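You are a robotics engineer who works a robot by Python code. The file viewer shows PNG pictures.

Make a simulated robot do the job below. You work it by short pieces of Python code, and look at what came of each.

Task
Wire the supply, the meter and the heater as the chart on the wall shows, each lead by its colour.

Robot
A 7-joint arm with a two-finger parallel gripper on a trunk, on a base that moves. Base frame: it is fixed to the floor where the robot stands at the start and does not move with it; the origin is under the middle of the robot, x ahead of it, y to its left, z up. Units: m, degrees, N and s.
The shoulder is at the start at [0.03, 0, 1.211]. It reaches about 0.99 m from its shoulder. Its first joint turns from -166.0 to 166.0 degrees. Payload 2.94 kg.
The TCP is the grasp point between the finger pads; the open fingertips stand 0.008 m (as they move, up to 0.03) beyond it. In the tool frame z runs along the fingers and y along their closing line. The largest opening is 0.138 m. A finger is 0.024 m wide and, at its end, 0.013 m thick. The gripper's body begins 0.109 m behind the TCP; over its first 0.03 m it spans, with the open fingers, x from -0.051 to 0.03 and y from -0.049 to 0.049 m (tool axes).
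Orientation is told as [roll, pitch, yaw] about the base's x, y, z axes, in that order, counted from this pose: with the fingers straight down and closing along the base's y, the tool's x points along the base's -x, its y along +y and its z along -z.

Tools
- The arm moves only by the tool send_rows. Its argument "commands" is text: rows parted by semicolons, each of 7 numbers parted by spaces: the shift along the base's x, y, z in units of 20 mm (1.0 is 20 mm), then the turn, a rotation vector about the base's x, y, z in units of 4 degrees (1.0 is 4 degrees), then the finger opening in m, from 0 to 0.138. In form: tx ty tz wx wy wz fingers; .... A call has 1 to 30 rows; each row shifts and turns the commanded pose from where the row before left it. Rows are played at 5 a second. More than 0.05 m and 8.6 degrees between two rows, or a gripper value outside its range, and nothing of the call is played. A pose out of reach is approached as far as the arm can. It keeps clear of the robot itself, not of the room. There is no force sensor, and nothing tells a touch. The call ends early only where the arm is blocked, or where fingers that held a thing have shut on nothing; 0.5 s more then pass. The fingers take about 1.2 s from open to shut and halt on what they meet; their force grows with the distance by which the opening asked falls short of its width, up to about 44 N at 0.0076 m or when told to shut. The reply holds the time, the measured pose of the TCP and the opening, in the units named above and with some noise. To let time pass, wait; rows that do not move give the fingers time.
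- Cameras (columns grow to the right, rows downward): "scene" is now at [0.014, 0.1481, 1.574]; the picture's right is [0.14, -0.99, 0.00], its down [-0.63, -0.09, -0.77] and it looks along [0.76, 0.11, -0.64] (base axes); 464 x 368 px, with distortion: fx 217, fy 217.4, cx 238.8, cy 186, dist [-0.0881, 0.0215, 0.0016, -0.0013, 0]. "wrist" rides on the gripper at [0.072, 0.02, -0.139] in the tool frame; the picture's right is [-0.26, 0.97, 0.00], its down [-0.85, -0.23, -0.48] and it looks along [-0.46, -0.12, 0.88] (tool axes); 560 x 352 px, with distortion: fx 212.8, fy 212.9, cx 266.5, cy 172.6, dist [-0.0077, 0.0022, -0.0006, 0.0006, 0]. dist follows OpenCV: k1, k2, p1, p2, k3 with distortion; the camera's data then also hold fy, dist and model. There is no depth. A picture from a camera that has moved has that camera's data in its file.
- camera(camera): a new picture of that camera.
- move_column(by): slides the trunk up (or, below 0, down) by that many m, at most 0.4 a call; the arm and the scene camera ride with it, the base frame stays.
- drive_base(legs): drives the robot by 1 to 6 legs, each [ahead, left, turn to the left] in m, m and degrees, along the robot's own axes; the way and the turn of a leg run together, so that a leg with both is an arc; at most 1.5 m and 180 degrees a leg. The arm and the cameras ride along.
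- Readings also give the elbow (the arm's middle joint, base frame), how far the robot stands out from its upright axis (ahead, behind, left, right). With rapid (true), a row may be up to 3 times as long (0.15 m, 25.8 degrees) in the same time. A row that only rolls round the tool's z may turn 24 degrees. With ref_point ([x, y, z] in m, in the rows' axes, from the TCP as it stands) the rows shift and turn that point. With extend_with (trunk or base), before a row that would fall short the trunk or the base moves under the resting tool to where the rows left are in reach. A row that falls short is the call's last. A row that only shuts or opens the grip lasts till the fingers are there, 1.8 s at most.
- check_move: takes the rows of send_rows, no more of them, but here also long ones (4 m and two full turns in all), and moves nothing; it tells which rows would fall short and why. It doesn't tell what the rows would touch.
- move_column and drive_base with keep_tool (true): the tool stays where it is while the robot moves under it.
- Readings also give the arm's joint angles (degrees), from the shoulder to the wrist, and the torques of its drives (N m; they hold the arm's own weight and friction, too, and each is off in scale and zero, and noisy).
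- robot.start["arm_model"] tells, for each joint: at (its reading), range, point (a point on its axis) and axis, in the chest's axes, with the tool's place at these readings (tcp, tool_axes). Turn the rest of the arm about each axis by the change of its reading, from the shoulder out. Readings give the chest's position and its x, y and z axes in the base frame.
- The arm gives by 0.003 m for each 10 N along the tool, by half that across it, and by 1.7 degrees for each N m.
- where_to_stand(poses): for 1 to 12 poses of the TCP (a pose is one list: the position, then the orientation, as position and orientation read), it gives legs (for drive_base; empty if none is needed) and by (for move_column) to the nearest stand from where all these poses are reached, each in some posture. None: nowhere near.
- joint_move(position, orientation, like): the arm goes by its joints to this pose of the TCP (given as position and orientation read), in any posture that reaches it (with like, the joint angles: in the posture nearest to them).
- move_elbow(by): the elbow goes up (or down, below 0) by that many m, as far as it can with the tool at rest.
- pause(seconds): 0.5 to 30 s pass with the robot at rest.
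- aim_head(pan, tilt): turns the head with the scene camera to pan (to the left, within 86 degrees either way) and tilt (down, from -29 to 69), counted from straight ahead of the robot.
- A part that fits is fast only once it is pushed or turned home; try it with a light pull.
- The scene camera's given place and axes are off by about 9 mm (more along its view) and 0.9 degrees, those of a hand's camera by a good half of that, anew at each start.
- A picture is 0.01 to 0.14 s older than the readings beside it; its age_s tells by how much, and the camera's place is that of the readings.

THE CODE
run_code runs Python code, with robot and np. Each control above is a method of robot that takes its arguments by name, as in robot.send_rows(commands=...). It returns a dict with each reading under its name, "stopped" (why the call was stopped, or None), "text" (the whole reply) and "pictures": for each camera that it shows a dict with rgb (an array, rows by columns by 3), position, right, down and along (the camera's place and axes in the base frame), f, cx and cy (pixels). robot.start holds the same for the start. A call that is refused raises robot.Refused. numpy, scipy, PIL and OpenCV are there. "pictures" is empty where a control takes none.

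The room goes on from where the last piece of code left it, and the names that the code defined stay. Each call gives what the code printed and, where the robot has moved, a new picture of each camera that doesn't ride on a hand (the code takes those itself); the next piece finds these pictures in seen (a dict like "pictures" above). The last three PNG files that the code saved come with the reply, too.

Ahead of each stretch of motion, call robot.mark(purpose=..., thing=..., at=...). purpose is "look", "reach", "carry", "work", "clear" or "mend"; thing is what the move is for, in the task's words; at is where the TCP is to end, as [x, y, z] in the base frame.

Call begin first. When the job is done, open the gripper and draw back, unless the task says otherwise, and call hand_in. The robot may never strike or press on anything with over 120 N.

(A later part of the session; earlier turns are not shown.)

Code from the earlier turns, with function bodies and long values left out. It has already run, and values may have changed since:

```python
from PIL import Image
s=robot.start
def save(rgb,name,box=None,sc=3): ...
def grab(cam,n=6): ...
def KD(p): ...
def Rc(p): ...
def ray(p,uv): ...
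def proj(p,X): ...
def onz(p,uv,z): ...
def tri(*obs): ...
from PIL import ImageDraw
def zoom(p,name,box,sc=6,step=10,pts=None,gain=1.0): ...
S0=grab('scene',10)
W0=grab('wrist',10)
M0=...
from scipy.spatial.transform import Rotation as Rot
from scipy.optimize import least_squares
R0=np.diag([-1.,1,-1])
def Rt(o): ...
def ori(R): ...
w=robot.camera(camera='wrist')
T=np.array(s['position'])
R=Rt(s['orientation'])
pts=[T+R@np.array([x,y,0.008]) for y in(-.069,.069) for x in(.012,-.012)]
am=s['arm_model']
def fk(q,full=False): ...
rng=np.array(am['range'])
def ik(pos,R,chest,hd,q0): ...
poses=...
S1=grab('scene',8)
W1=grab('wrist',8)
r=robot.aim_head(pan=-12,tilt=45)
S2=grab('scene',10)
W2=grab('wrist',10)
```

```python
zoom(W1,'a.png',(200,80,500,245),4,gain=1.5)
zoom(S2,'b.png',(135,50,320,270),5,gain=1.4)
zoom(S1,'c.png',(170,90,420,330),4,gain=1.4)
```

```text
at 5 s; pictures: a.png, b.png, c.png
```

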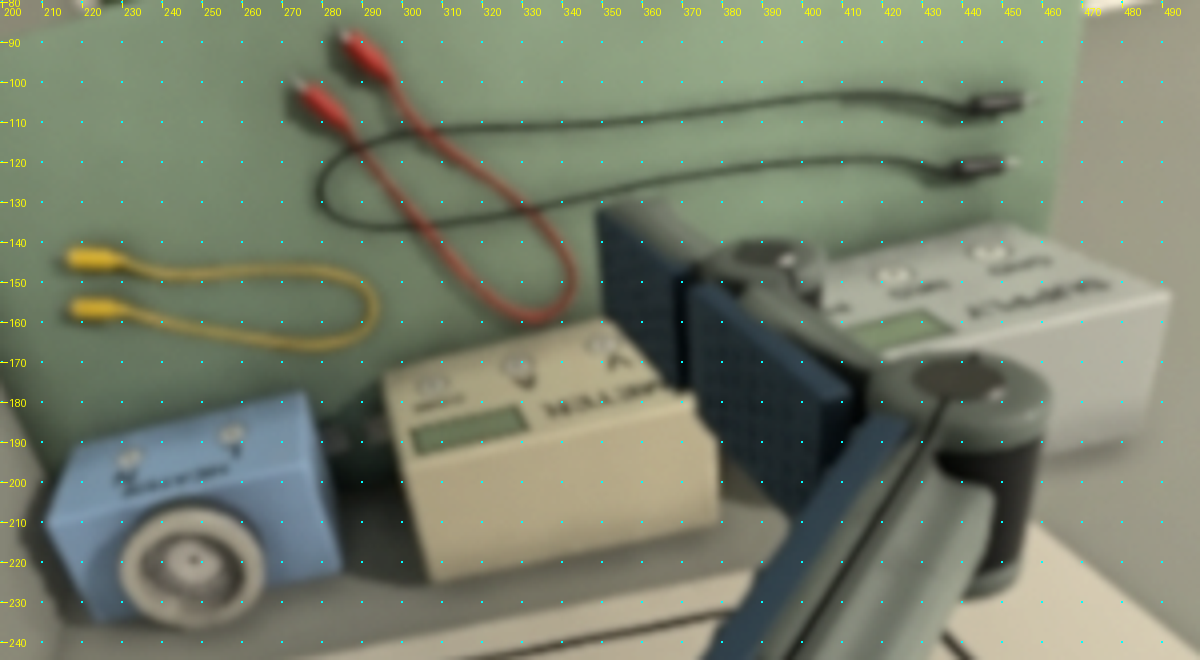

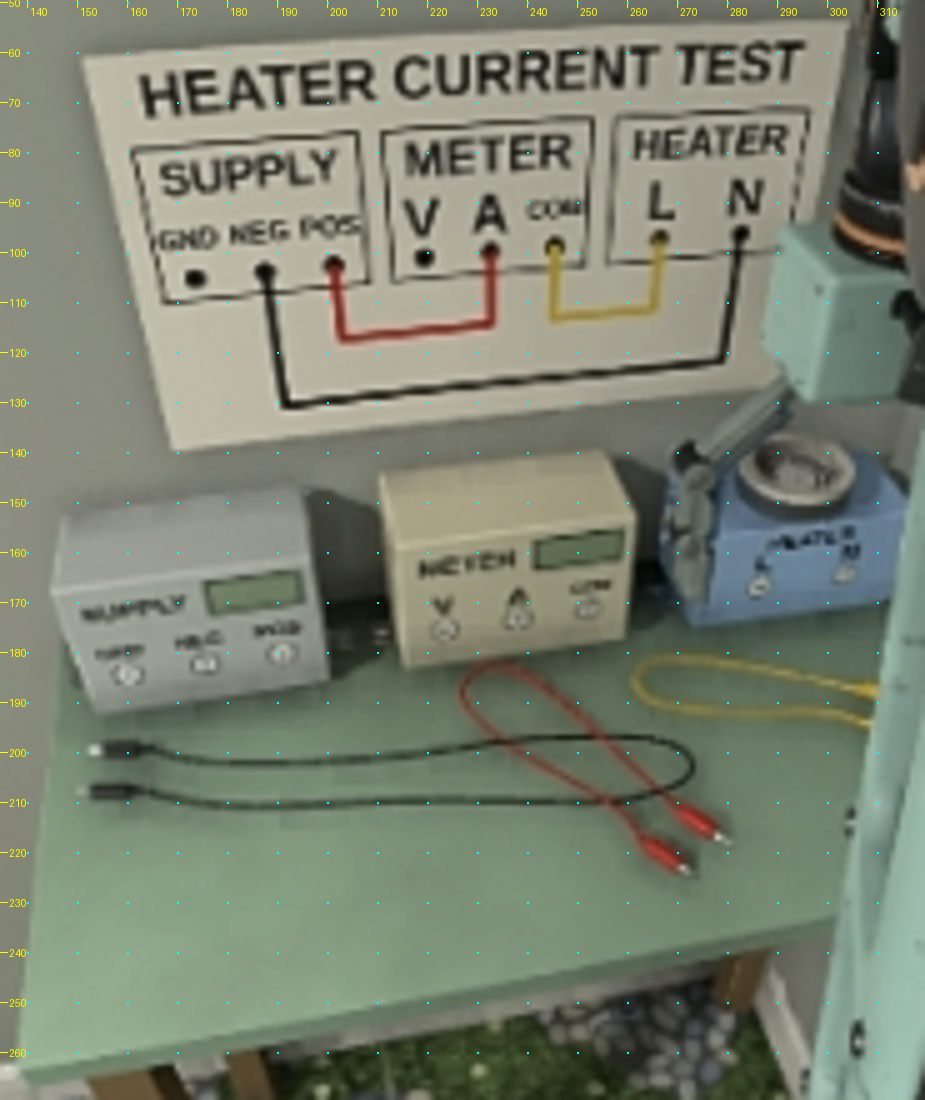

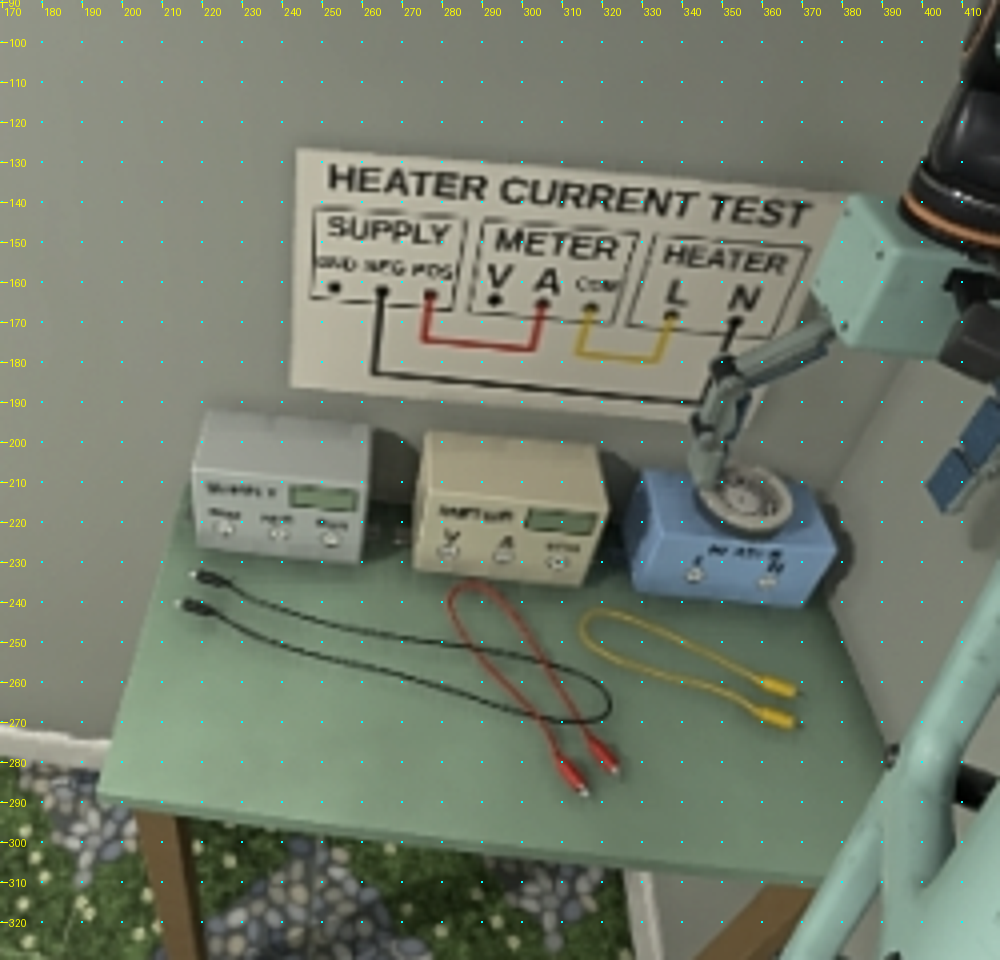

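```python
V={'S0':S0,'W0':W0,'S1':S1,'W1':W1,'S2':S2,'W2':W2}
O={k:{} for k in V}
for k in['GND','NEG','POS','L','N','COM','y1','y2','b1','b2','chartA','chartPOS','tabFL','chartBL']:
    O['S0'][k],O['W0'][k]=M0[k]
O['S0'].update(V=(240.7,205),A=(252.7,204.6),r1=(270.3,247.3),r2=(277.2,243))
O['W2']=dict(GND=(502.4,168.4),NEG=(469.7,175.4),V=(374.1,196.4),A=(345.9,202.4),COM=(318.6,208.3),L=(254.4,222.4),N=(222.7,229),y1=(208.7,168.4),y2=(210.4,183.3),r1=(298.3,104.4),r2=(284,120.5),b1=(508.3,120.1),b2=(499.3,140.2))
O['W1']=dict(GND=(447.5,142.4),NEG=(423,148.2),A=(329,171),COM=(307.7,176.2),L=(257.5,188.5),N=(232,194.6),y1=(222.2,144),y2=(223,156.5),r1=(291,93),r2=(279.7,105),b1=(449,105),b2=(444.3,121))
O['S2']=dict(GND=(160,184.3),NEG=(175.5,182.2),POS=(190.8,180),V=(223.5,175.2),A=(238,173.2),COM=(252.2,171.1),L=(286.4,166.4),N=(303.8,164),r1=(267.2,220.3),r2=(274.5,214.3),b1=(156.3,207.6),b2=(158.8,199.2),chartA=(232.6,99.6),chartPOS=(201.3,102.3),chartBL=(168.7,139.6))
O['S1']=dict(GND=(225.8,221.3),NEG=(239,222.7),POS=(252.2,224),V=(281.7,227.2),A=(295.2,228.5),COM=(308.8,230),L=(343.3,233),N=(361.3,234.7),r1=(312.3,282.8),r2=(320,277.8),y1=(364,269),y2=(364.5,261.3),chartA=(305.1,165.4),chartPOS=(277.1,163.2),chartBL=(242,186))
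FIX={}  # points known in tool frame: (view,uv,xyz)
def corr(p,c,d=None):
    q=dict(p);R=Rc(p);pos=p['position']+R@c[:3];R=R@Rot.from_rotvec(c[3:6]).as_matrix()
    if d is not None: pos=pos+d[:3];R=Rot.from_rotvec(d[3:]).as_matrix()@R
    q['position']=pos;q['right'],q['down'],q['along']=R.T;return q
LEVEL=[['GND','NEG','POS'],['V','A','COM'],['L','N'],['y1','y2','b1','b2','r1','r2']]
def BA(verbose=True):
    global cw,cs,PX,VC
    vs=[v for v in V if O.get(v)];names=sorted({k for v in vs for k in O[v]});names=[k for k in names if sum(k in O[v] for v in vs)>1]
    X0=np.array([tri(*[(V[v],O[v][k]) for v in vs if k in O[v]])[0] for k in names]);n=len(vs)
    def unp(x): return x[:6],x[6:12],x[12:12+6*n].reshape(n,6),x[12+6*n:].reshape(-1,3)
    idx={v:[names.index(k) for k in O[v] if k in names] for v in vs};uv={v:np.array([O[v][k] for k in O[v] if k in names]) for v in vs}
    def f(x):
        a,b,d,X=unp(x);r=[a[:3]/.003,a[3:]/.006,b[:3]/.006,b[3:]/.01]
        for i,v in enumerate(vs):
            q=corr(V[v],a if v[0]=='W' else b,d[i]);r.append(((proj(q,X[idx[v]])-uv[v])/.3).ravel())
            m=3 if v[1:]=='0' else (1.5 if v[0]=='S' else 1)
            r+= [d[i,:3]/(.0004*m),d[i,3:]/(.001*m)]
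        for L in LEVEL:
            z=np.array([X[names.index(k),2] for k in L if k in names]);r.append((z-z.mean())/.0007)
        return np.concatenate(r)
    res=least_squares(f,np.r_[np.zeros(12+6*n),X0.ravel()],loss='soft_l1',x_scale=.001)
    cw,cs,d,X=unp(res.x);PX=dict(zip(names,X));sd=np.sqrt(np.diag(np.linalg.inv(res.jac.T@res.jac)))
    VC={v:corr(V[v],cw if v[0]=='W' else cs,d[i]) for i,v in enumerate(vs)}
    print('cw',cw,'sd',sd[:6],'\ncs',cs)
    if verbose:
        for i,v in enumerate(vs):
            e=np.linalg.norm(np.atleast_2d(proj(VC[v],X[idx[v]])-uv[v]),axis=1);print(v,'rms %.2f max %.2f'%(np.sqrt((e**2).mean()),e.max()),names[idx[v][e.argmax()]],d[i])
        for k,x,s_ in zip(names,X,unp(sd)[3]):print(k,x,s_)
BA()
```

```text
cw [ 0.0018 -0.0013  0.0001 -0.0005 -0.0063 -0.0014] sd [0.0034 0.003  0.0028 0.004  0.004  0.0045] 
cs [ 0.0103 -0.0027 -0.0039 -0.0028  0.0031 -0.0085]
S0 rms 0.20 max 0.33 b1 [-0.0011 -0.0001  0.002  -0.0007 -0.0005 -0.0002]
W0 rms 0.22 max 0.50 GND [-0.0001  0.0002 -0.0003  0.0007 -0.0003 -0.0004]
S1 rms 0.23 max 0.46 y2 [ 0.0001 -0.0001 -0.0001  0.0003  0.     -0.0004]
W1 rms 0.32 max 0.54 b1 [-0.0001 -0.     -0.      0.0001  0.0005 -0.0003]
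S2 rms 0.24 max 0.67 r2 [ 0.0002  0.0001 -0.0001 -0.0002  0.0002  0.0005]
W2 rms 0.23 max 0.48 N [ 0.      0.0001  0.0001 -0.0004 -0.0005  0.0003]
A [0.775  0.1692 0.8256] [0.0041 0.0042 0.004 ]
COM [0.7862 0.1095 0.8254] [0.0041 0.0042 0.004 ]
GND [0.7179 0.4754 0.8262] [0.0042 0.0044 0.0039]
L [ 0.8137 -0.0391  0.8261] [0.0044 0.0044 0.0042]
N [ 0.8284 -0.1181  0.8261] [0.0046 0.0046 0.0042]
NEG [0.7287 0.416  0.8261] [0.0041 0.0043 0.0039]
POS [0.7406 0.3571 0.8259] [0.0042 0.0043 0.0039]
V [0.764  0.2283 0.8258] [0.0041 0.0042 0.004 ]
b1 [0.6271 0.476  0.7968] [0.004  0.0043 0.0038]
b2 [0.6682 0.476  0.7968] [0.0041 0.0044 0.0038]
chartA [0.8744 0.1872 1.093 ] [0.0048 0.0045 0.0037]
chartBL [0.831  0.4354 0.9562] [0.0047 0.0047 0.0039]
chartPOS [0.8505 0.2967 1.0951] [0.0046 0.0045 0.0037]
r1 [0.5601 0.0729 0.7967] [0.0035 0.0036 0.0038]
r2 [0.5873 0.0441 0.7967] [0.0036 0.0037 0.0039]
tabFL [0.4189 0.4935 0.7789] [0.0037 0.0044 0.0045]
y1 [ 0.6773 -0.1247  0.7968] [0.0041 0.0042 0.0038]
y2 [ 0.7149 -0.1295  0.7969] [0.0042 0.0043 0.0038]
at 5 s; pictures: none, as the robot has not moved
```

```python
from scipy.spatial.transform import Slerp
for nm,a,b in[('r1',(292.6,99.2),(305.5,111)),('r2',(278.4,115.3),(291,127)),('y1',(201.5,168.2),(216,168.6)),('y2',(203.3,183.3),(217.5,183.4)),('b1',(516,119.5),(500,120.8)),('b2',(507,139.7),(491.5,140.8))]:
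    A=onz(VC['W2'],a,.797);B=onz(VC['W2'],b,.797);print(nm,A,B,np.linalg.norm(A-B),np.degrees(np.arctan2(*(A-B)[1::-1])))
CUR={'p':np.array(r['position']),'R':Rt(r['orientation']),'w':0.138}
def plan(wps,v=0.035,wd=8.0,rad=0.04,ease=True,cur=None):
    # wps: list of (pos,R,width); corners are rounded, ends eased
    cur=cur or CUR
    P=[cur['p']]+[np.array(w[0],float) for w in wps];Rs=[cur['R']]+[w[1] for w in wps];Wd=[cur['w']]+[w[2] for w in wps]
    d=[max(np.linalg.norm(P[i+1]-P[i])/v,np.degrees(Rot.from_matrix(Rs[i+1]@Rs[i].T).magnitude())/wd,1e-3) for i in range(len(P)-1)]
    t=np.r_[0,np.cumsum(d)];sl=Slerp(t,Rot.from_matrix(Rs));P=np.array(P)
    lin=lambda x:np.array([np.interp(x,t,P[:,k]) for k in range(3)])
    def at(x):
        for i in range(1,len(P)-1):
            h=min(d[i-1]*.5,d[i]*.5,rad/v)
            if abs(x-t[i])<h:
                u=(x-t[i]+h)/(2*h);return (1-u)**2*lin(t[i]-h)+2*u*(1-u)*P[i]+u*u*lin(t[i]+h)
        return lin(x)
    if ease and t[-1]>1.5:
        n=max(3,int(np.ceil(t[-1]+1)));wt=np.ones(n);wt[0]=wt[-1]=.5
    else: n=max(1,int(np.ceil(t[-1]-1e-6)));wt=np.ones(n)
    xs=np.minimum(np.cumsum(wt)/wt.sum()*t[-1],t[-1]);rows=[];p0,R_0=cur['p'],cur['R']
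    for x in xs:
        p1=at(x);R1=sl(x).as_matrix()
        rows.append(np.r_[(p1-p0)/.02,np.degrees(Rot.from_matrix(R1@R_0.T).as_rotvec())/4,np.interp(x,t,Wd)]);p0,R_0=p1,R1
    return rows,{'p':p0,'R':R_0,'w':Wd[-1]}
fmt=lambda rows:'; '.join(' '.join('%.4f'%x for x in r_) for r_ in rows)
def show(r):
    print('t',r['clock'],'pos',r['position'],'ori',r['orientation'],'w',r['width'],'stopped',r['stopped'],'\n  q',r['joint angles'],'tau',r['joint torques'],'elbow',r['elbow'],'\n  cmd',CUR['p'],ori(CUR['R']).round(2),'err mm',((np.array(r['position'])-CUR['p'])*1000).round(1))
def go(wps,**k):
    global LAST
    rows,end=plan(wps,**k);assert len(rows)<=30,len(rows)
    LAST=robot.send_rows(commands=fmt(rows));CUR.update(end);show(LAST)
    if LAST['stopped']: print(LAST['text']);raise RuntimeError('stopped')
    return LAST
def chk(wps,**k):
    rows,end=plan(wps,**k);print(len(rows),robot.check_move(commands=fmt(rows[:30]))['text'])
TH=12
def RY(y,th=None): return Rt([0,-(TH if th is None else th),y])
chk([([.565,.05,.98],RY(-70,6),.07),([.578,.083,.885],RY(-150),.028)])
```

```text
r1 [0.5498 0.0624 0.797 ] [0.5736 0.086  0.797 ] 0.03349469732127703 -135.27001092267793
r2 [0.5769 0.0343 0.797 ] [0.602  0.0574 0.797 ] 0.034151922328808516 -137.39583231458658
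y1 [ 0.6754 -0.1405  0.797 ] [ 0.6793 -0.1091  0.797 ] 0.03163289264430548 -97.03400082920503
y2 [ 0.7136 -0.1457  0.797 ] [ 0.7168 -0.1136  0.797 ] 0.032282622247610936 -95.66876249039004
b1 [0.6276 0.4902 0.797 ] [0.6274 0.4607 0.797 ] 0.029543697751474737 89.49414270935544
b2 [0.6688 0.4911 0.797 ] [0.6683 0.4609 0.797 ] 0.030159868886803932 89.08193183320206
22 every row is in reach
at 5 s; pictures: scene
```

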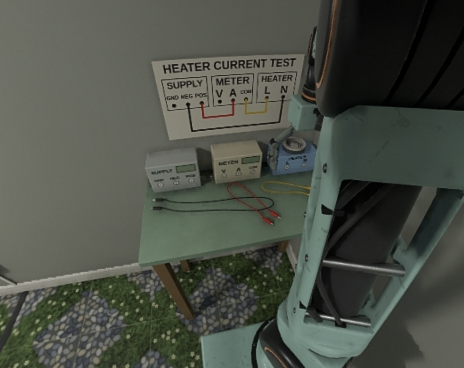

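```python
def dirv(y): return np.array([np.cos(np.radians(y)),np.sin(np.radians(y)),0])
def snap(name,n=10):
    V[name]=grab('wrist' if name[0]=='W' else 'scene',n);O.setdefault(name,{})
    V[name]['tcp']=np.array(LAST['position']);V[name]['ori']=np.array(LAST['orientation']);V[name]['w']=LAST['width'];V[name]['cmd']=dict(CUR)
    VC[name]=corr(V[name],cw if name[0]=='W' else cs);return VC[name]
robot.mark(purpose='reach',thing='red lead, first plug',at=[.567,.08,.82])
go([([.565,.05,.97],RY(-55,6),.07)]);snap('W3')
go([([.576,.089,.885],RY(-135),.03)]);snap('W4');snap('S4')
save(V['W3']['rgb'],'a.png',None,2);save(V['W4']['rgb'],'b.png',None,2)
```

```text
t 7.7 pos [0.563, 0.052, 0.9717] ori [0.0, -6.2, -55.0] w 0.0698 stopped None 
  q [-38.9, 13.7, -57.6, 116.7, 8.9, 52.0, 42.1] tau [-0.68, -10.87, -2.47, -10.27, -0.04, -0.37, 0.04] elbow [0.2425, 0.1484, 1.4037] 
  cmd [0.565 0.05  0.97 ] [ -0.  -6. -55.] err mm [-2.   2.   1.7]
t 10.5 pos [0.5754, 0.0886, 0.8849] ori [0.0, -12.2, -135.0] w 0.0311 stopped None 
  q [-41.7, 43.1, -63.6, 108.5, 32.3, 62.2, 109.4] tau [-0.05, -17.31, -7.69, -7.25, -0.1, 0.15, -0.01] elbow [0.3388, 0.275, 1.3116] 
  cmd [0.576 0.089 0.885] [   0.  -12. -135.] err mm [-0.6 -0.4 -0.1]
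at 10 s; pictures: scene, a.png, b.png
```

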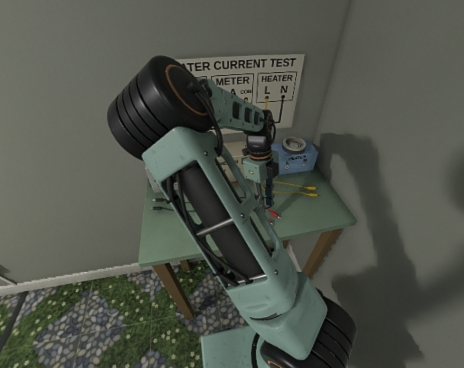

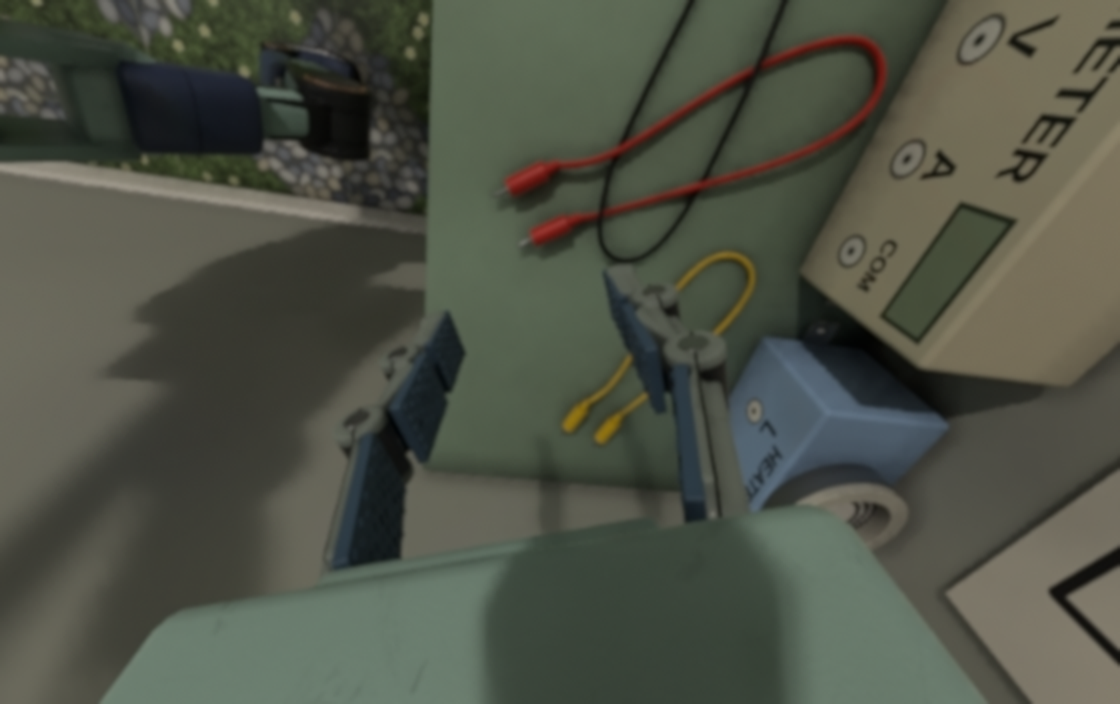

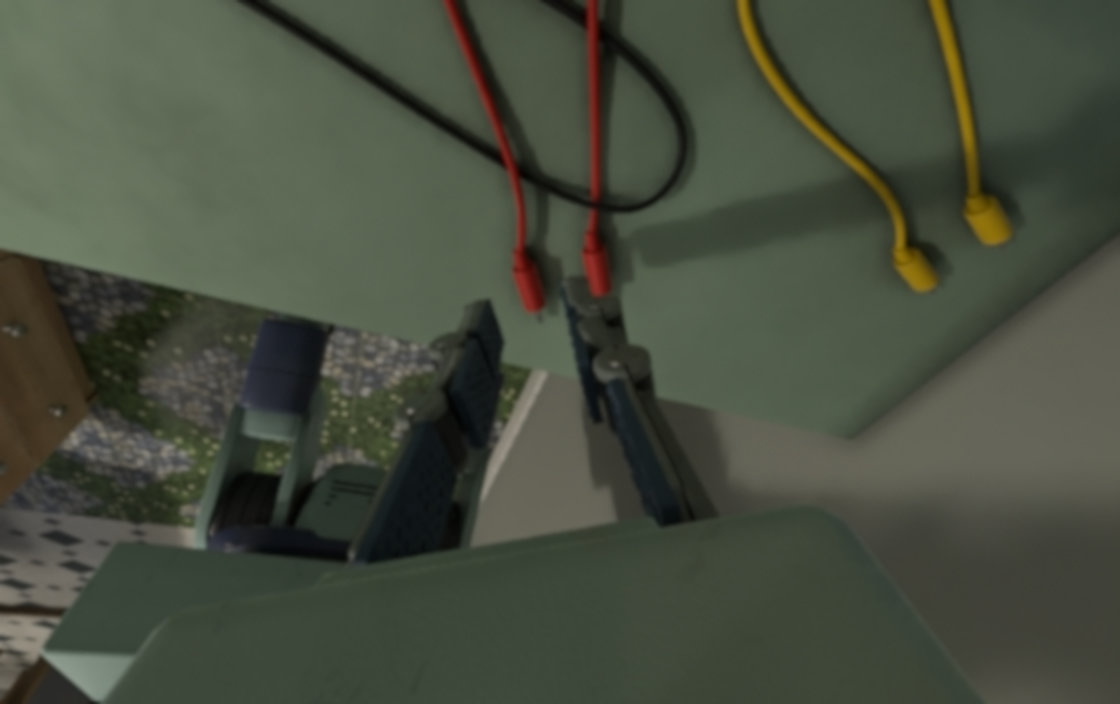

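```python
zoom(V['W3'],'a.png',(240,0,400,140),7,gain=1.6,pts=proj(VC['W3'],list(PX.values())))
zoom(V['W3'],'b.png',(270,0,520,230),5,gain=1.6,pts=proj(VC['W3'],list(PX.values())))
zoom(V['W4'],'c.png',(215,70,335,200),9,gain=1.8,pts=proj(VC['W4'],list(PX.values())))
```

```text
at 10 s; pictures: a.png, b.png, c.png
```

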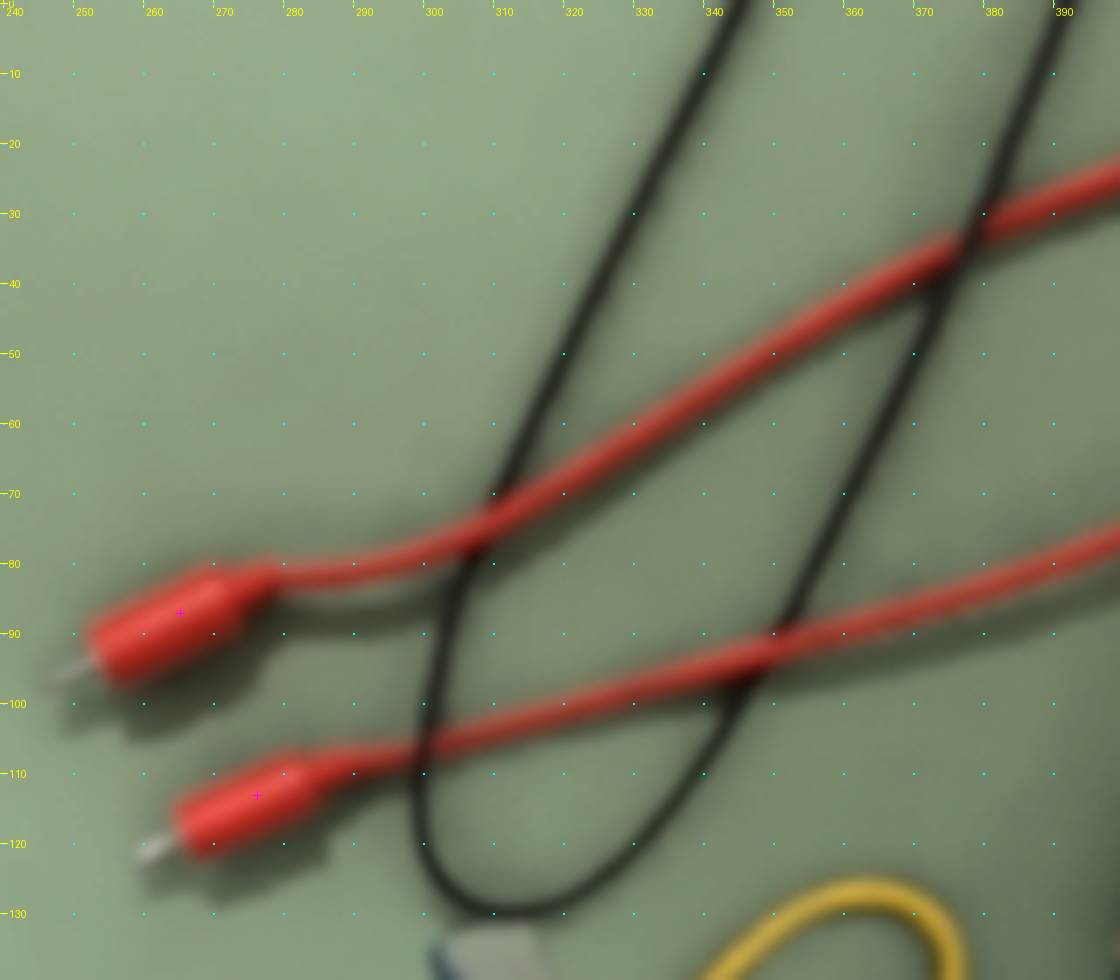

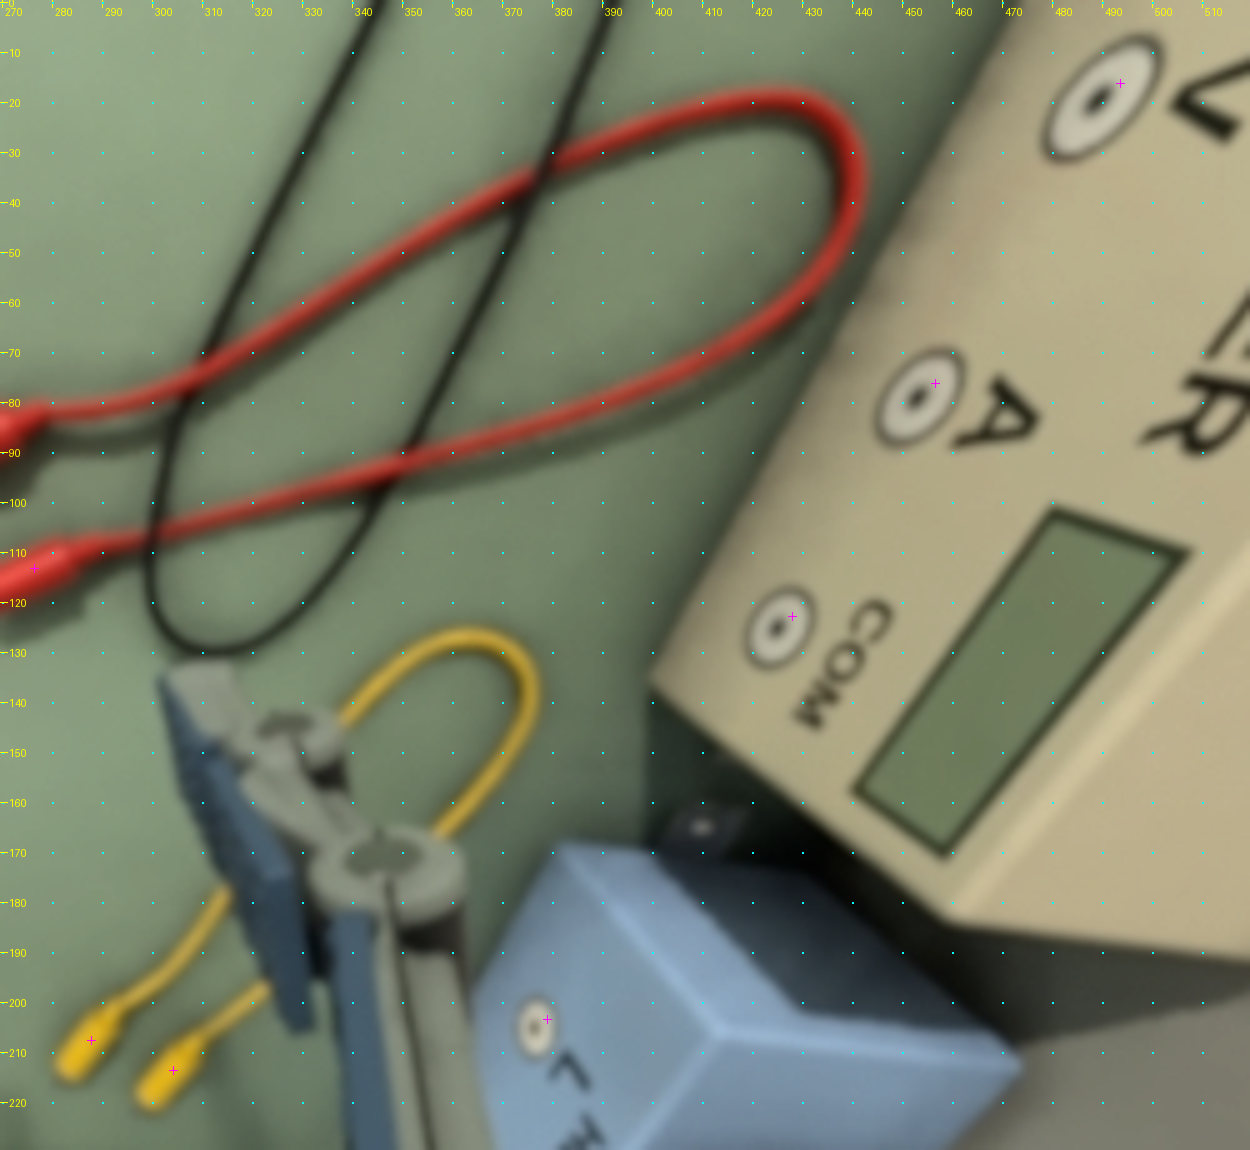

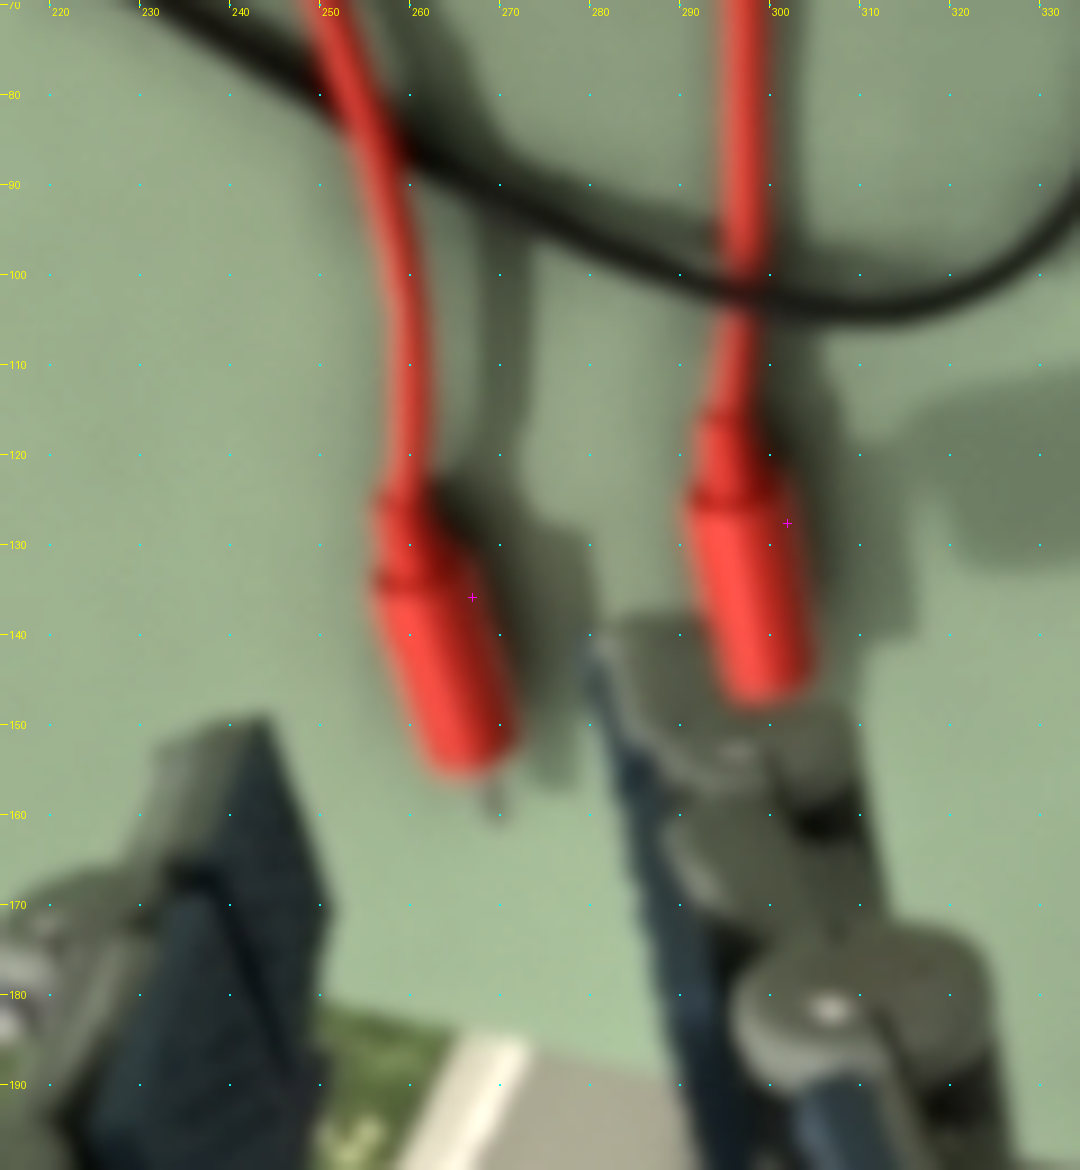

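```python
O['W3']=dict(V=(489.7,19.6),A=(453.3,79),COM=(425.2,125),L=(376.5,205.1),r1=(263.2,88.6),r2=(274.5,114.7),y1=(286.3,209),y2=(302.6,215))
O['W4']=dict(r1=(264,142.3),r2=(298,134),y1=(457.8,134.7),y2=(493.8,110))
BA()
from scipy.ndimage import map_coordinates,gaussian_filter
from scipy.spatial import ConvexHull
DIM=dict(rb=.007,Lb=.03,rr=.004,Lr=.01,rp=.002,Lp=.015)
def axv(yaw,pit): return np.array([np.cos(np.radians(yaw))*np.cos(np.radians(pit)),np.sin(np.radians(yaw))*np.cos(np.radians(pit)),np.sin(np.radians(pit))])
def circ(c,a,r,n=36):
    e1=np.cross(a,[0,0,1.]);e1/=np.linalg.norm(e1);e2=np.cross(a,e1);t=np.linspace(0,2*np.pi,n,endpoint=False)
    return c+r*(np.outer(np.cos(t),e1)+np.outer(np.sin(t),e2))
def hulls(p,c,a,D):
    h=D['Lb']/2;out=[]
    for s0,s1,r_ in[(-h,h,D['rb']),(-h-D['Lr'],-h,D['rr']),(h,h+D['Lp'],D['rp']),(-h-D['Lr']-.01,-h-D['Lr'],.003)]:
        q=proj(p,np.r_[circ(c+a*s0,a,r_),circ(c+a*s1,a,r_)]);out.append(q[ConvexHull(q).vertices])
    return out
def sdist(H,q):
    e=np.roll(H,-1,0)-H;n=np.c_[e[:,1],-e[:,0]];n/=np.linalg.norm(n,axis=1)[:,None]
    return ((q[:,None,:]-H[None])*n[None]).sum(2).max(1)
def samp(H,st=1.):
    Hc=np.r_[H,H[:1]];L=np.r_[0,np.cumsum(np.linalg.norm(np.diff(Hc,axis=0),axis=1))];s_=np.arange(0,L[-1],st)
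    f=lambda s_:np.c_[np.interp(s_%L[-1],L,Hc[:,0]),np.interp(s_%L[-1],L,Hc[:,1])]
    t=f(s_+.5)-f(s_-.5);t/=np.linalg.norm(t,axis=1)[:,None];return f(s_),np.c_[t[:,1],-t[:,0]]
def edge(p,q,n,rg=2.,sign=0):
    img=p['rgb'].astype(float);ts=np.arange(-rg-.5,rg+.51,.1);P=q[:,None,:]+ts[None,:,None]*n[:,None,:]
    pr=np.stack([map_coordinates(img[...,k],[P[...,1],P[...,0]],order=3,mode='nearest') for k in range(3)],-1)
    df=pr[:,10:]-pr[:,:-10];g=np.linalg.norm(df,axis=2) if not sign else sign*df.mean(2)*1.7
    i=g.argmax(1);t=ts[5:-5][i];ok=(i>0)&(i<g.shape[1]-1)&(g.max(1)>5)
    return q+t[:,None]*n,ok
def plugedges(p,c,a,D,rg,mask=None):
    H=hulls(p,c,a,D);E=[]
    for j in(0,1):
        q,n=samp(H[j]);k=np.all([sdist(H[m],q)>1.2 for m in range(4) if m!=j],0)
        if mask is not None:k&=mask(q)
        if k.sum()==0:E.append(np.zeros((0,2)));continue
        e,ok=edge(p,q[k],n[k],rg);E.append(e[ok])
    return E
def fitplug(views,c,yaw,pit=0,free=(0,1,3),dims=(),rgs=(3,2,1.5,1.5),mask=None):
    x=np.r_[np.array(c)*1000,yaw,pit,[DIM[k]*1000 for k in dims]];fr=list(free)+list(range(5,5+len(dims)))
    un=lambda x:(x[:3]/1000,axv(x[3],x[4]),{**DIM,**{k:x[5+i]/1000 for i,k in enumerate(dims)}})
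    for rg in rgs:
        Es=[plugedges(p,*un(x),rg,mask) for p in views]
        def f(y):
            z=x.copy();z[fr]=y;r=[]
            for p,E in zip(views,Es):
                H=hulls(p,*un(z));r+=[sdist(H[j],E[j]) for j in(0,1) if len(E[j])]
            return np.concatenate(r)
        res=least_squares(f,x[fr],loss='cauchy',f_scale=.4,diff_step=None);x[fr]=res.x
    return x[:3]/1000,x[3],x[4],x[5:],np.median(np.abs(res.fun)).round(2),len(res.fun)
def over(p,name,curves,box=None,sc=12,gain=1.6,m=14):
    allp=np.concatenate(curves)
    if box is None: box=tuple(np.r_[allp.min(0)-m,allp.max(0)+m].astype(int))
    sc=min(sc,1100//max(box[2]-box[0],box[3]-box[1]))
    zoom(p,name,box,sc,gain=gain);im=Image.open(name);d=ImageDraw.Draw(im)
    for H in curves:
        Q=(np.r_[H,H[:1]]-box[:2]+.5)*sc;d.line([tuple(q) for q in Q],fill=(0,255,255))
    im.save(name)
for nm,y in[('r1',-135),('r2',-137),('y1',-97),('y2',-96)]:
    print(nm,fitplug([VC[v] for v in('W2','W3','W4')],PX[nm],y,free=(0,1,2,3,4),dims=('rb','Lb','rr')))
c,y,pt,dm,*_=fitplug([VC[v] for v in('W2','W3','W4')],PX['r1'],-135,free=(0,1,2,3,4),dims=('rb','Lb','rr'))
D={**DIM,'rb':dm[0]/1e3,'Lb':dm[1]/1e3,'rr':dm[2]/1e3}
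over(VC['W3'],'a.png',hulls(VC['W3'],c,axv(y,pt),D)[:3]);over(VC['W4'],'b.png',hulls(VC['W4'],c,axv(y,pt),D)[:3])
zoom(V['W4'],'c.png',(400,80,530,230),7,gain=1.8,pts=proj(VC['W4'],list(PX.values())))
```

```text
cw [ 0.0011 -0.004  -0.0031  0.0018 -0.0048  0.0011] sd [0.001  0.0027 0.0037 0.0025 0.0029 0.0039] 
cs [ 0.0088 -0.001  -0.0089 -0.0027  0.0033 -0.0058]
S0 rms 0.21 max 0.44 b1 [-0.0011 -0.0001  0.002  -0.0006 -0.0004 -0.0003]
W0 rms 0.21 max 0.48 GND [-0.0002  0.     -0.0003 -0.0002 -0.0001 -0.0005]
S1 rms 0.23 max 0.51 y2 [ 0.0001 -0.     -0.0001  0.0008 -0.0006 -0.    ]
W1 rms 0.35 max 0.58 b1 [ 0.     -0.0001 -0.      0.0001  0.0001 -0.0007]
S2 rms 0.24 max 0.72 r2 [ 0.     -0.     -0.0002 -0.0005  0.0011  0.0002]
W2 rms 0.25 max 0.54 N [ 0.0001  0.0002 -0.     -0.0003 -0.0006  0.0002]
W3 rms 0.22 max 0.46 r1 [-0.0005 -0.     -0.0002  0.0002  0.002   0.0004]
W4 rms 0.13 max 0.16 r1 [ 0.0002 -0.0001  0.0003 -0.0009 -0.0004  0.    ]
A [0.7707 0.1696 0.8269] [0.0015 0.0011 0.0048]
COM [0.7816 0.11   0.8266] [0.0015 0.0011 0.0048]
GND [0.7143 0.4768 0.8277] [0.0023 0.0019 0.0047]
L [ 0.8078 -0.0386  0.8279] [0.0016 0.0013 0.0049]
N [ 0.8225 -0.1173  0.8277] [0.0019 0.0015 0.0049]
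NEG [0.725  0.4172 0.8276] [0.0021 0.0017 0.0048]
POS [0.7366 0.3582 0.8274] [0.0021 0.0016 0.0048]
V [0.76  0.229 0.827] [0.0016 0.0012 0.0049]
b1 [0.6236 0.4784 0.7976] [0.0021 0.0018 0.0047]
b2 [0.6649 0.4783 0.7976] [0.0022 0.0018 0.0047]
chartA [0.8707 0.1873 1.0941] [0.0027 0.0019 0.0047]
chartBL [0.8276 0.4363 0.9577] [0.0028 0.0022 0.0047]
chartPOS [0.8471 0.2971 1.0964] [0.0026 0.002  0.0046]
r1 [0.5554 0.0742 0.7974] [0.0007 0.0006 0.0046]
r2 [0.5829 0.0454 0.7972] [0.0007 0.0006 0.0046]
tabFL [0.4149 0.4956 0.7809] [0.0023 0.0028 0.0053]
y1 [ 0.6724 -0.1239  0.7971] [0.0011 0.001  0.0046]
y2 [ 0.71   -0.1287  0.7973] [0.0011 0.0011 0.0046]
r1 (array([0.5547, 0.073 , 0.7962]), np.float64(-134.84294280364824), np.float64(2.7658806657873036), array([ 6.5466, 25.9878,  3.1515]), np.float64(0.15), 124)
r2 (array([0.5826, 0.0456, 0.7976]), np.float64(-134.5295117827426), np.float64(-0.17536550845920904), array([ 6.0042, 26.1397,  2.7328]), np.float64(0.19), 129)
y1 (array([ 0.6722, -0.1216,  0.7987]), np.float64(-99.45015343917203), np.float64(2.8195897960531666), array([ 6.2986, 23.9341,  3.374 ]), np.float64(0.19), 97)
y2 (array([ 0.7093, -0.1251,  0.7998]), np.float64(-95.90125381435726), np.float64(-6.968298772815899), array([ 6.308 , 30.0344,  3.4024]), np.float64(0.21), 111)
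at 10 s; pictures: a.png, b.png, c.png
```

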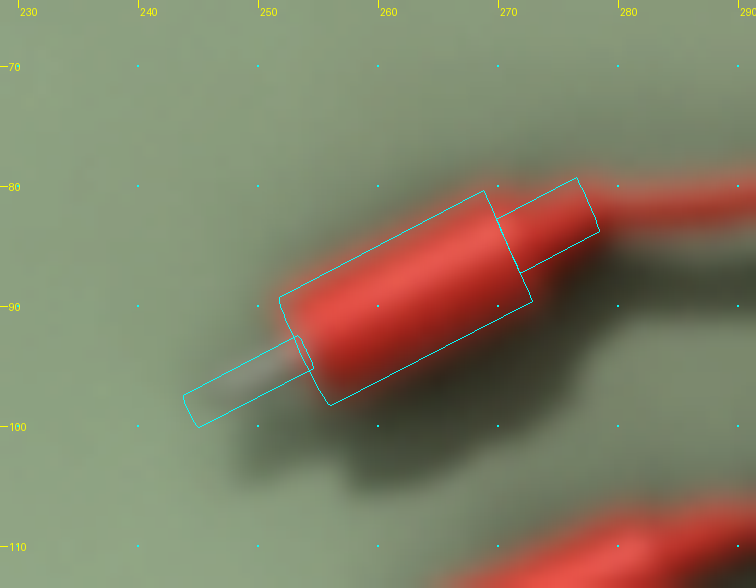

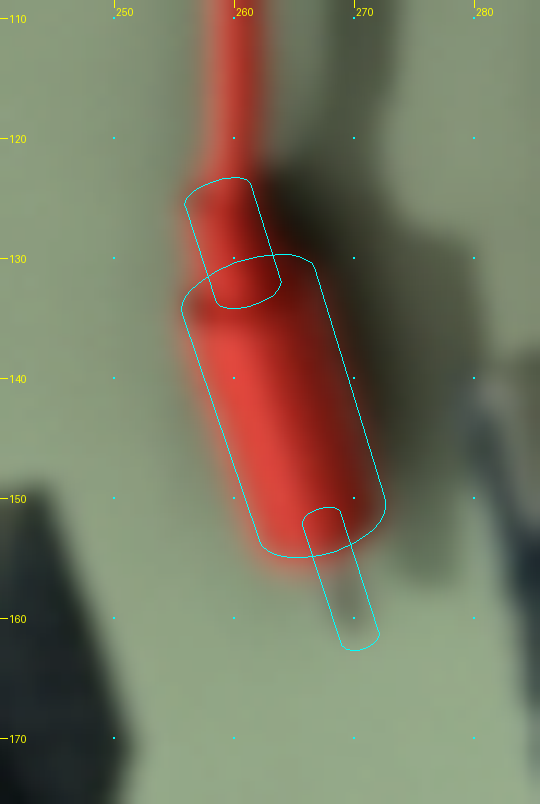

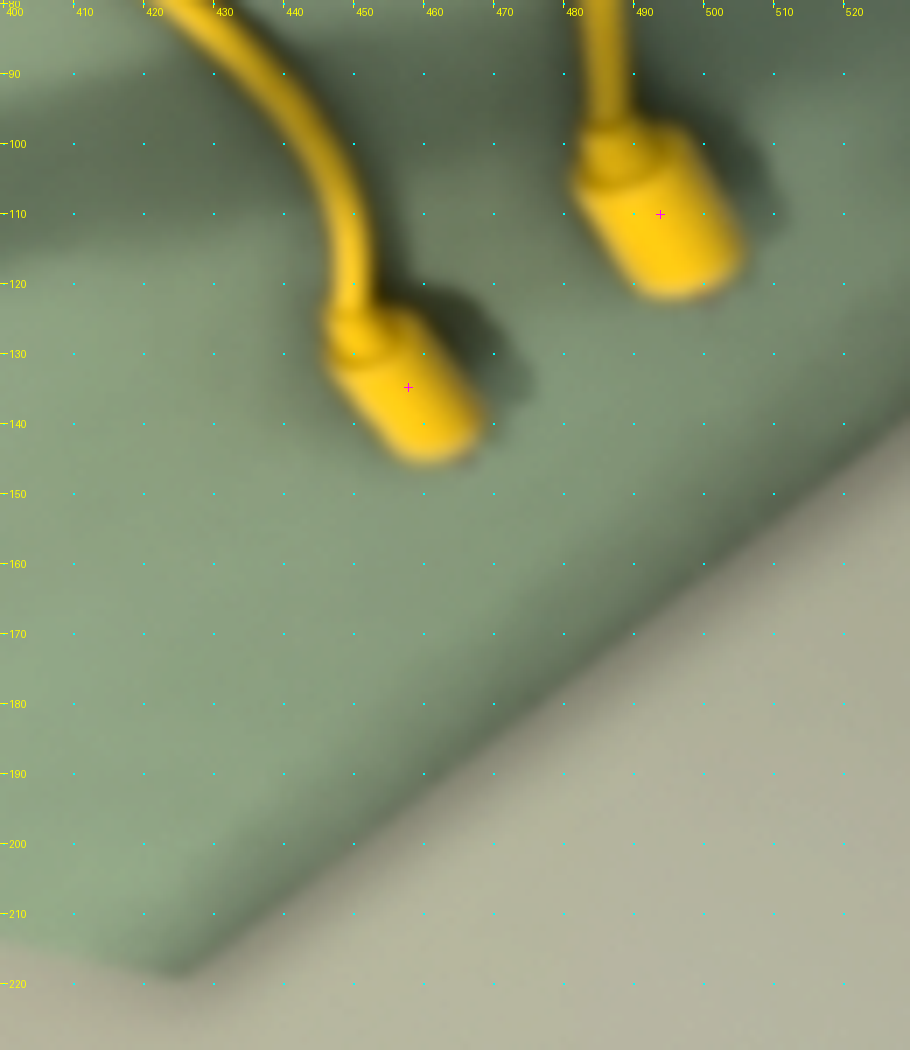

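```python
DIM.update(rb=.0064,Lb=.0265,rr=.0035,Lr=.01,Lp=.0135)
# nominal camera in the tool frame
ps=[];Rs_=[]
for v,T,o in[('W0',s['position'],s['orientation']),('W2',[0.5535,0.0147,1.0681],[0,0,9.9]),('W3',V['W3']['tcp'],V['W3']['ori']),('W4',V['W4']['tcp'],V['W4']['ori'])]:
    R=Rt(o);ps.append(R.T@(V[v]['position']-T));Rs_.append(R.T@Rc(V[v]));print(v,ps[-1],Rot.from_matrix(Rs_[-1]).as_rotvec())
WN=dict(V['W4']);WN['position']=np.array([.0724,.0197,-.1393]);WN['right'],WN['down'],WN['along']=Rot.from_matrix(Rs_[:2]).mean().as_matrix().T
WT=corr(WN,cw);print(WT['position'])
def ony(p,uv,y):
    o,d=ray(p,uv);return o+d*(y-o[1])/d[1]
def pair(a,b,w):
    o,d1=ray(WT,a);o,d2=ray(WT,b);d1=d1/d1[2];d2=d2/d2[2];z=w/(d2[1]-d1[1]);return o+d1*z,o+d2*z
for nm,a,b,w in[('W0 tip near',(181.8,173.2),(349,132),.1379),('W0 tip far',(193.8,195.3),(350.5,158),.1379),('W0 pad top near',(163.5,196.5),(367.5,149),.1379),('W0 mid top near',(130,237.5),(405,179),.1379),('W3',(223.5,155.5),(301,134.5),.0698),('W4',(244,148.7),(279,140.5),.0311)]:
    print(nm,*pair(a,b,w),'| on y',ony(WT,a,-w/2))
zoom(V['W3'],'a.png',(160,120,380,290),5,gain=1.8);zoom(V['W4'],'b.png',(195,125,335,245),8,gain=2.2)
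```

```text
W0 [ 0.073   0.0197 -0.1395] [-0.3473 -0.4545  1.7929]
W2 [ 0.0734  0.0197 -0.1406] [-0.348  -0.4551  1.7946]
W3 [ 0.0708  0.0203 -0.1396] [-0.3481 -0.4539  1.795 ]
W4 [ 0.0711  0.0202 -0.1395] [-0.3446 -0.4559  1.7929]
[ 0.0769  0.0221 -0.1401]
W0 tip near [ 0.014  -0.0694  0.0159] [0.013  0.0685 0.0159] | on y [ 0.0143 -0.0689  0.0152]
W0 tip far [-0.0098 -0.0698  0.0171] [-0.0097  0.0681  0.0171] | on y [-0.009  -0.0689  0.0157]
W0 pad top near [ 0.0145 -0.0697 -0.0186] [ 0.0133  0.0682 -0.0186] | on y [ 0.015  -0.0689 -0.0196]
W0 mid top near [ 0.0161 -0.0695 -0.0585] [ 0.0153  0.0684 -0.0585] | on y [ 0.0164 -0.0689 -0.059 ]
W3 [ 0.0138 -0.0354  0.0326] [0.0146 0.0344 0.0326] | on y [ 0.0144 -0.0349  0.0311]
W4 [ 0.0153 -0.0158  0.0323] [0.0145 0.0153 0.0323] | on y [ 0.0157 -0.0155  0.0312]
at 10 s; pictures: a.png, b.png
```

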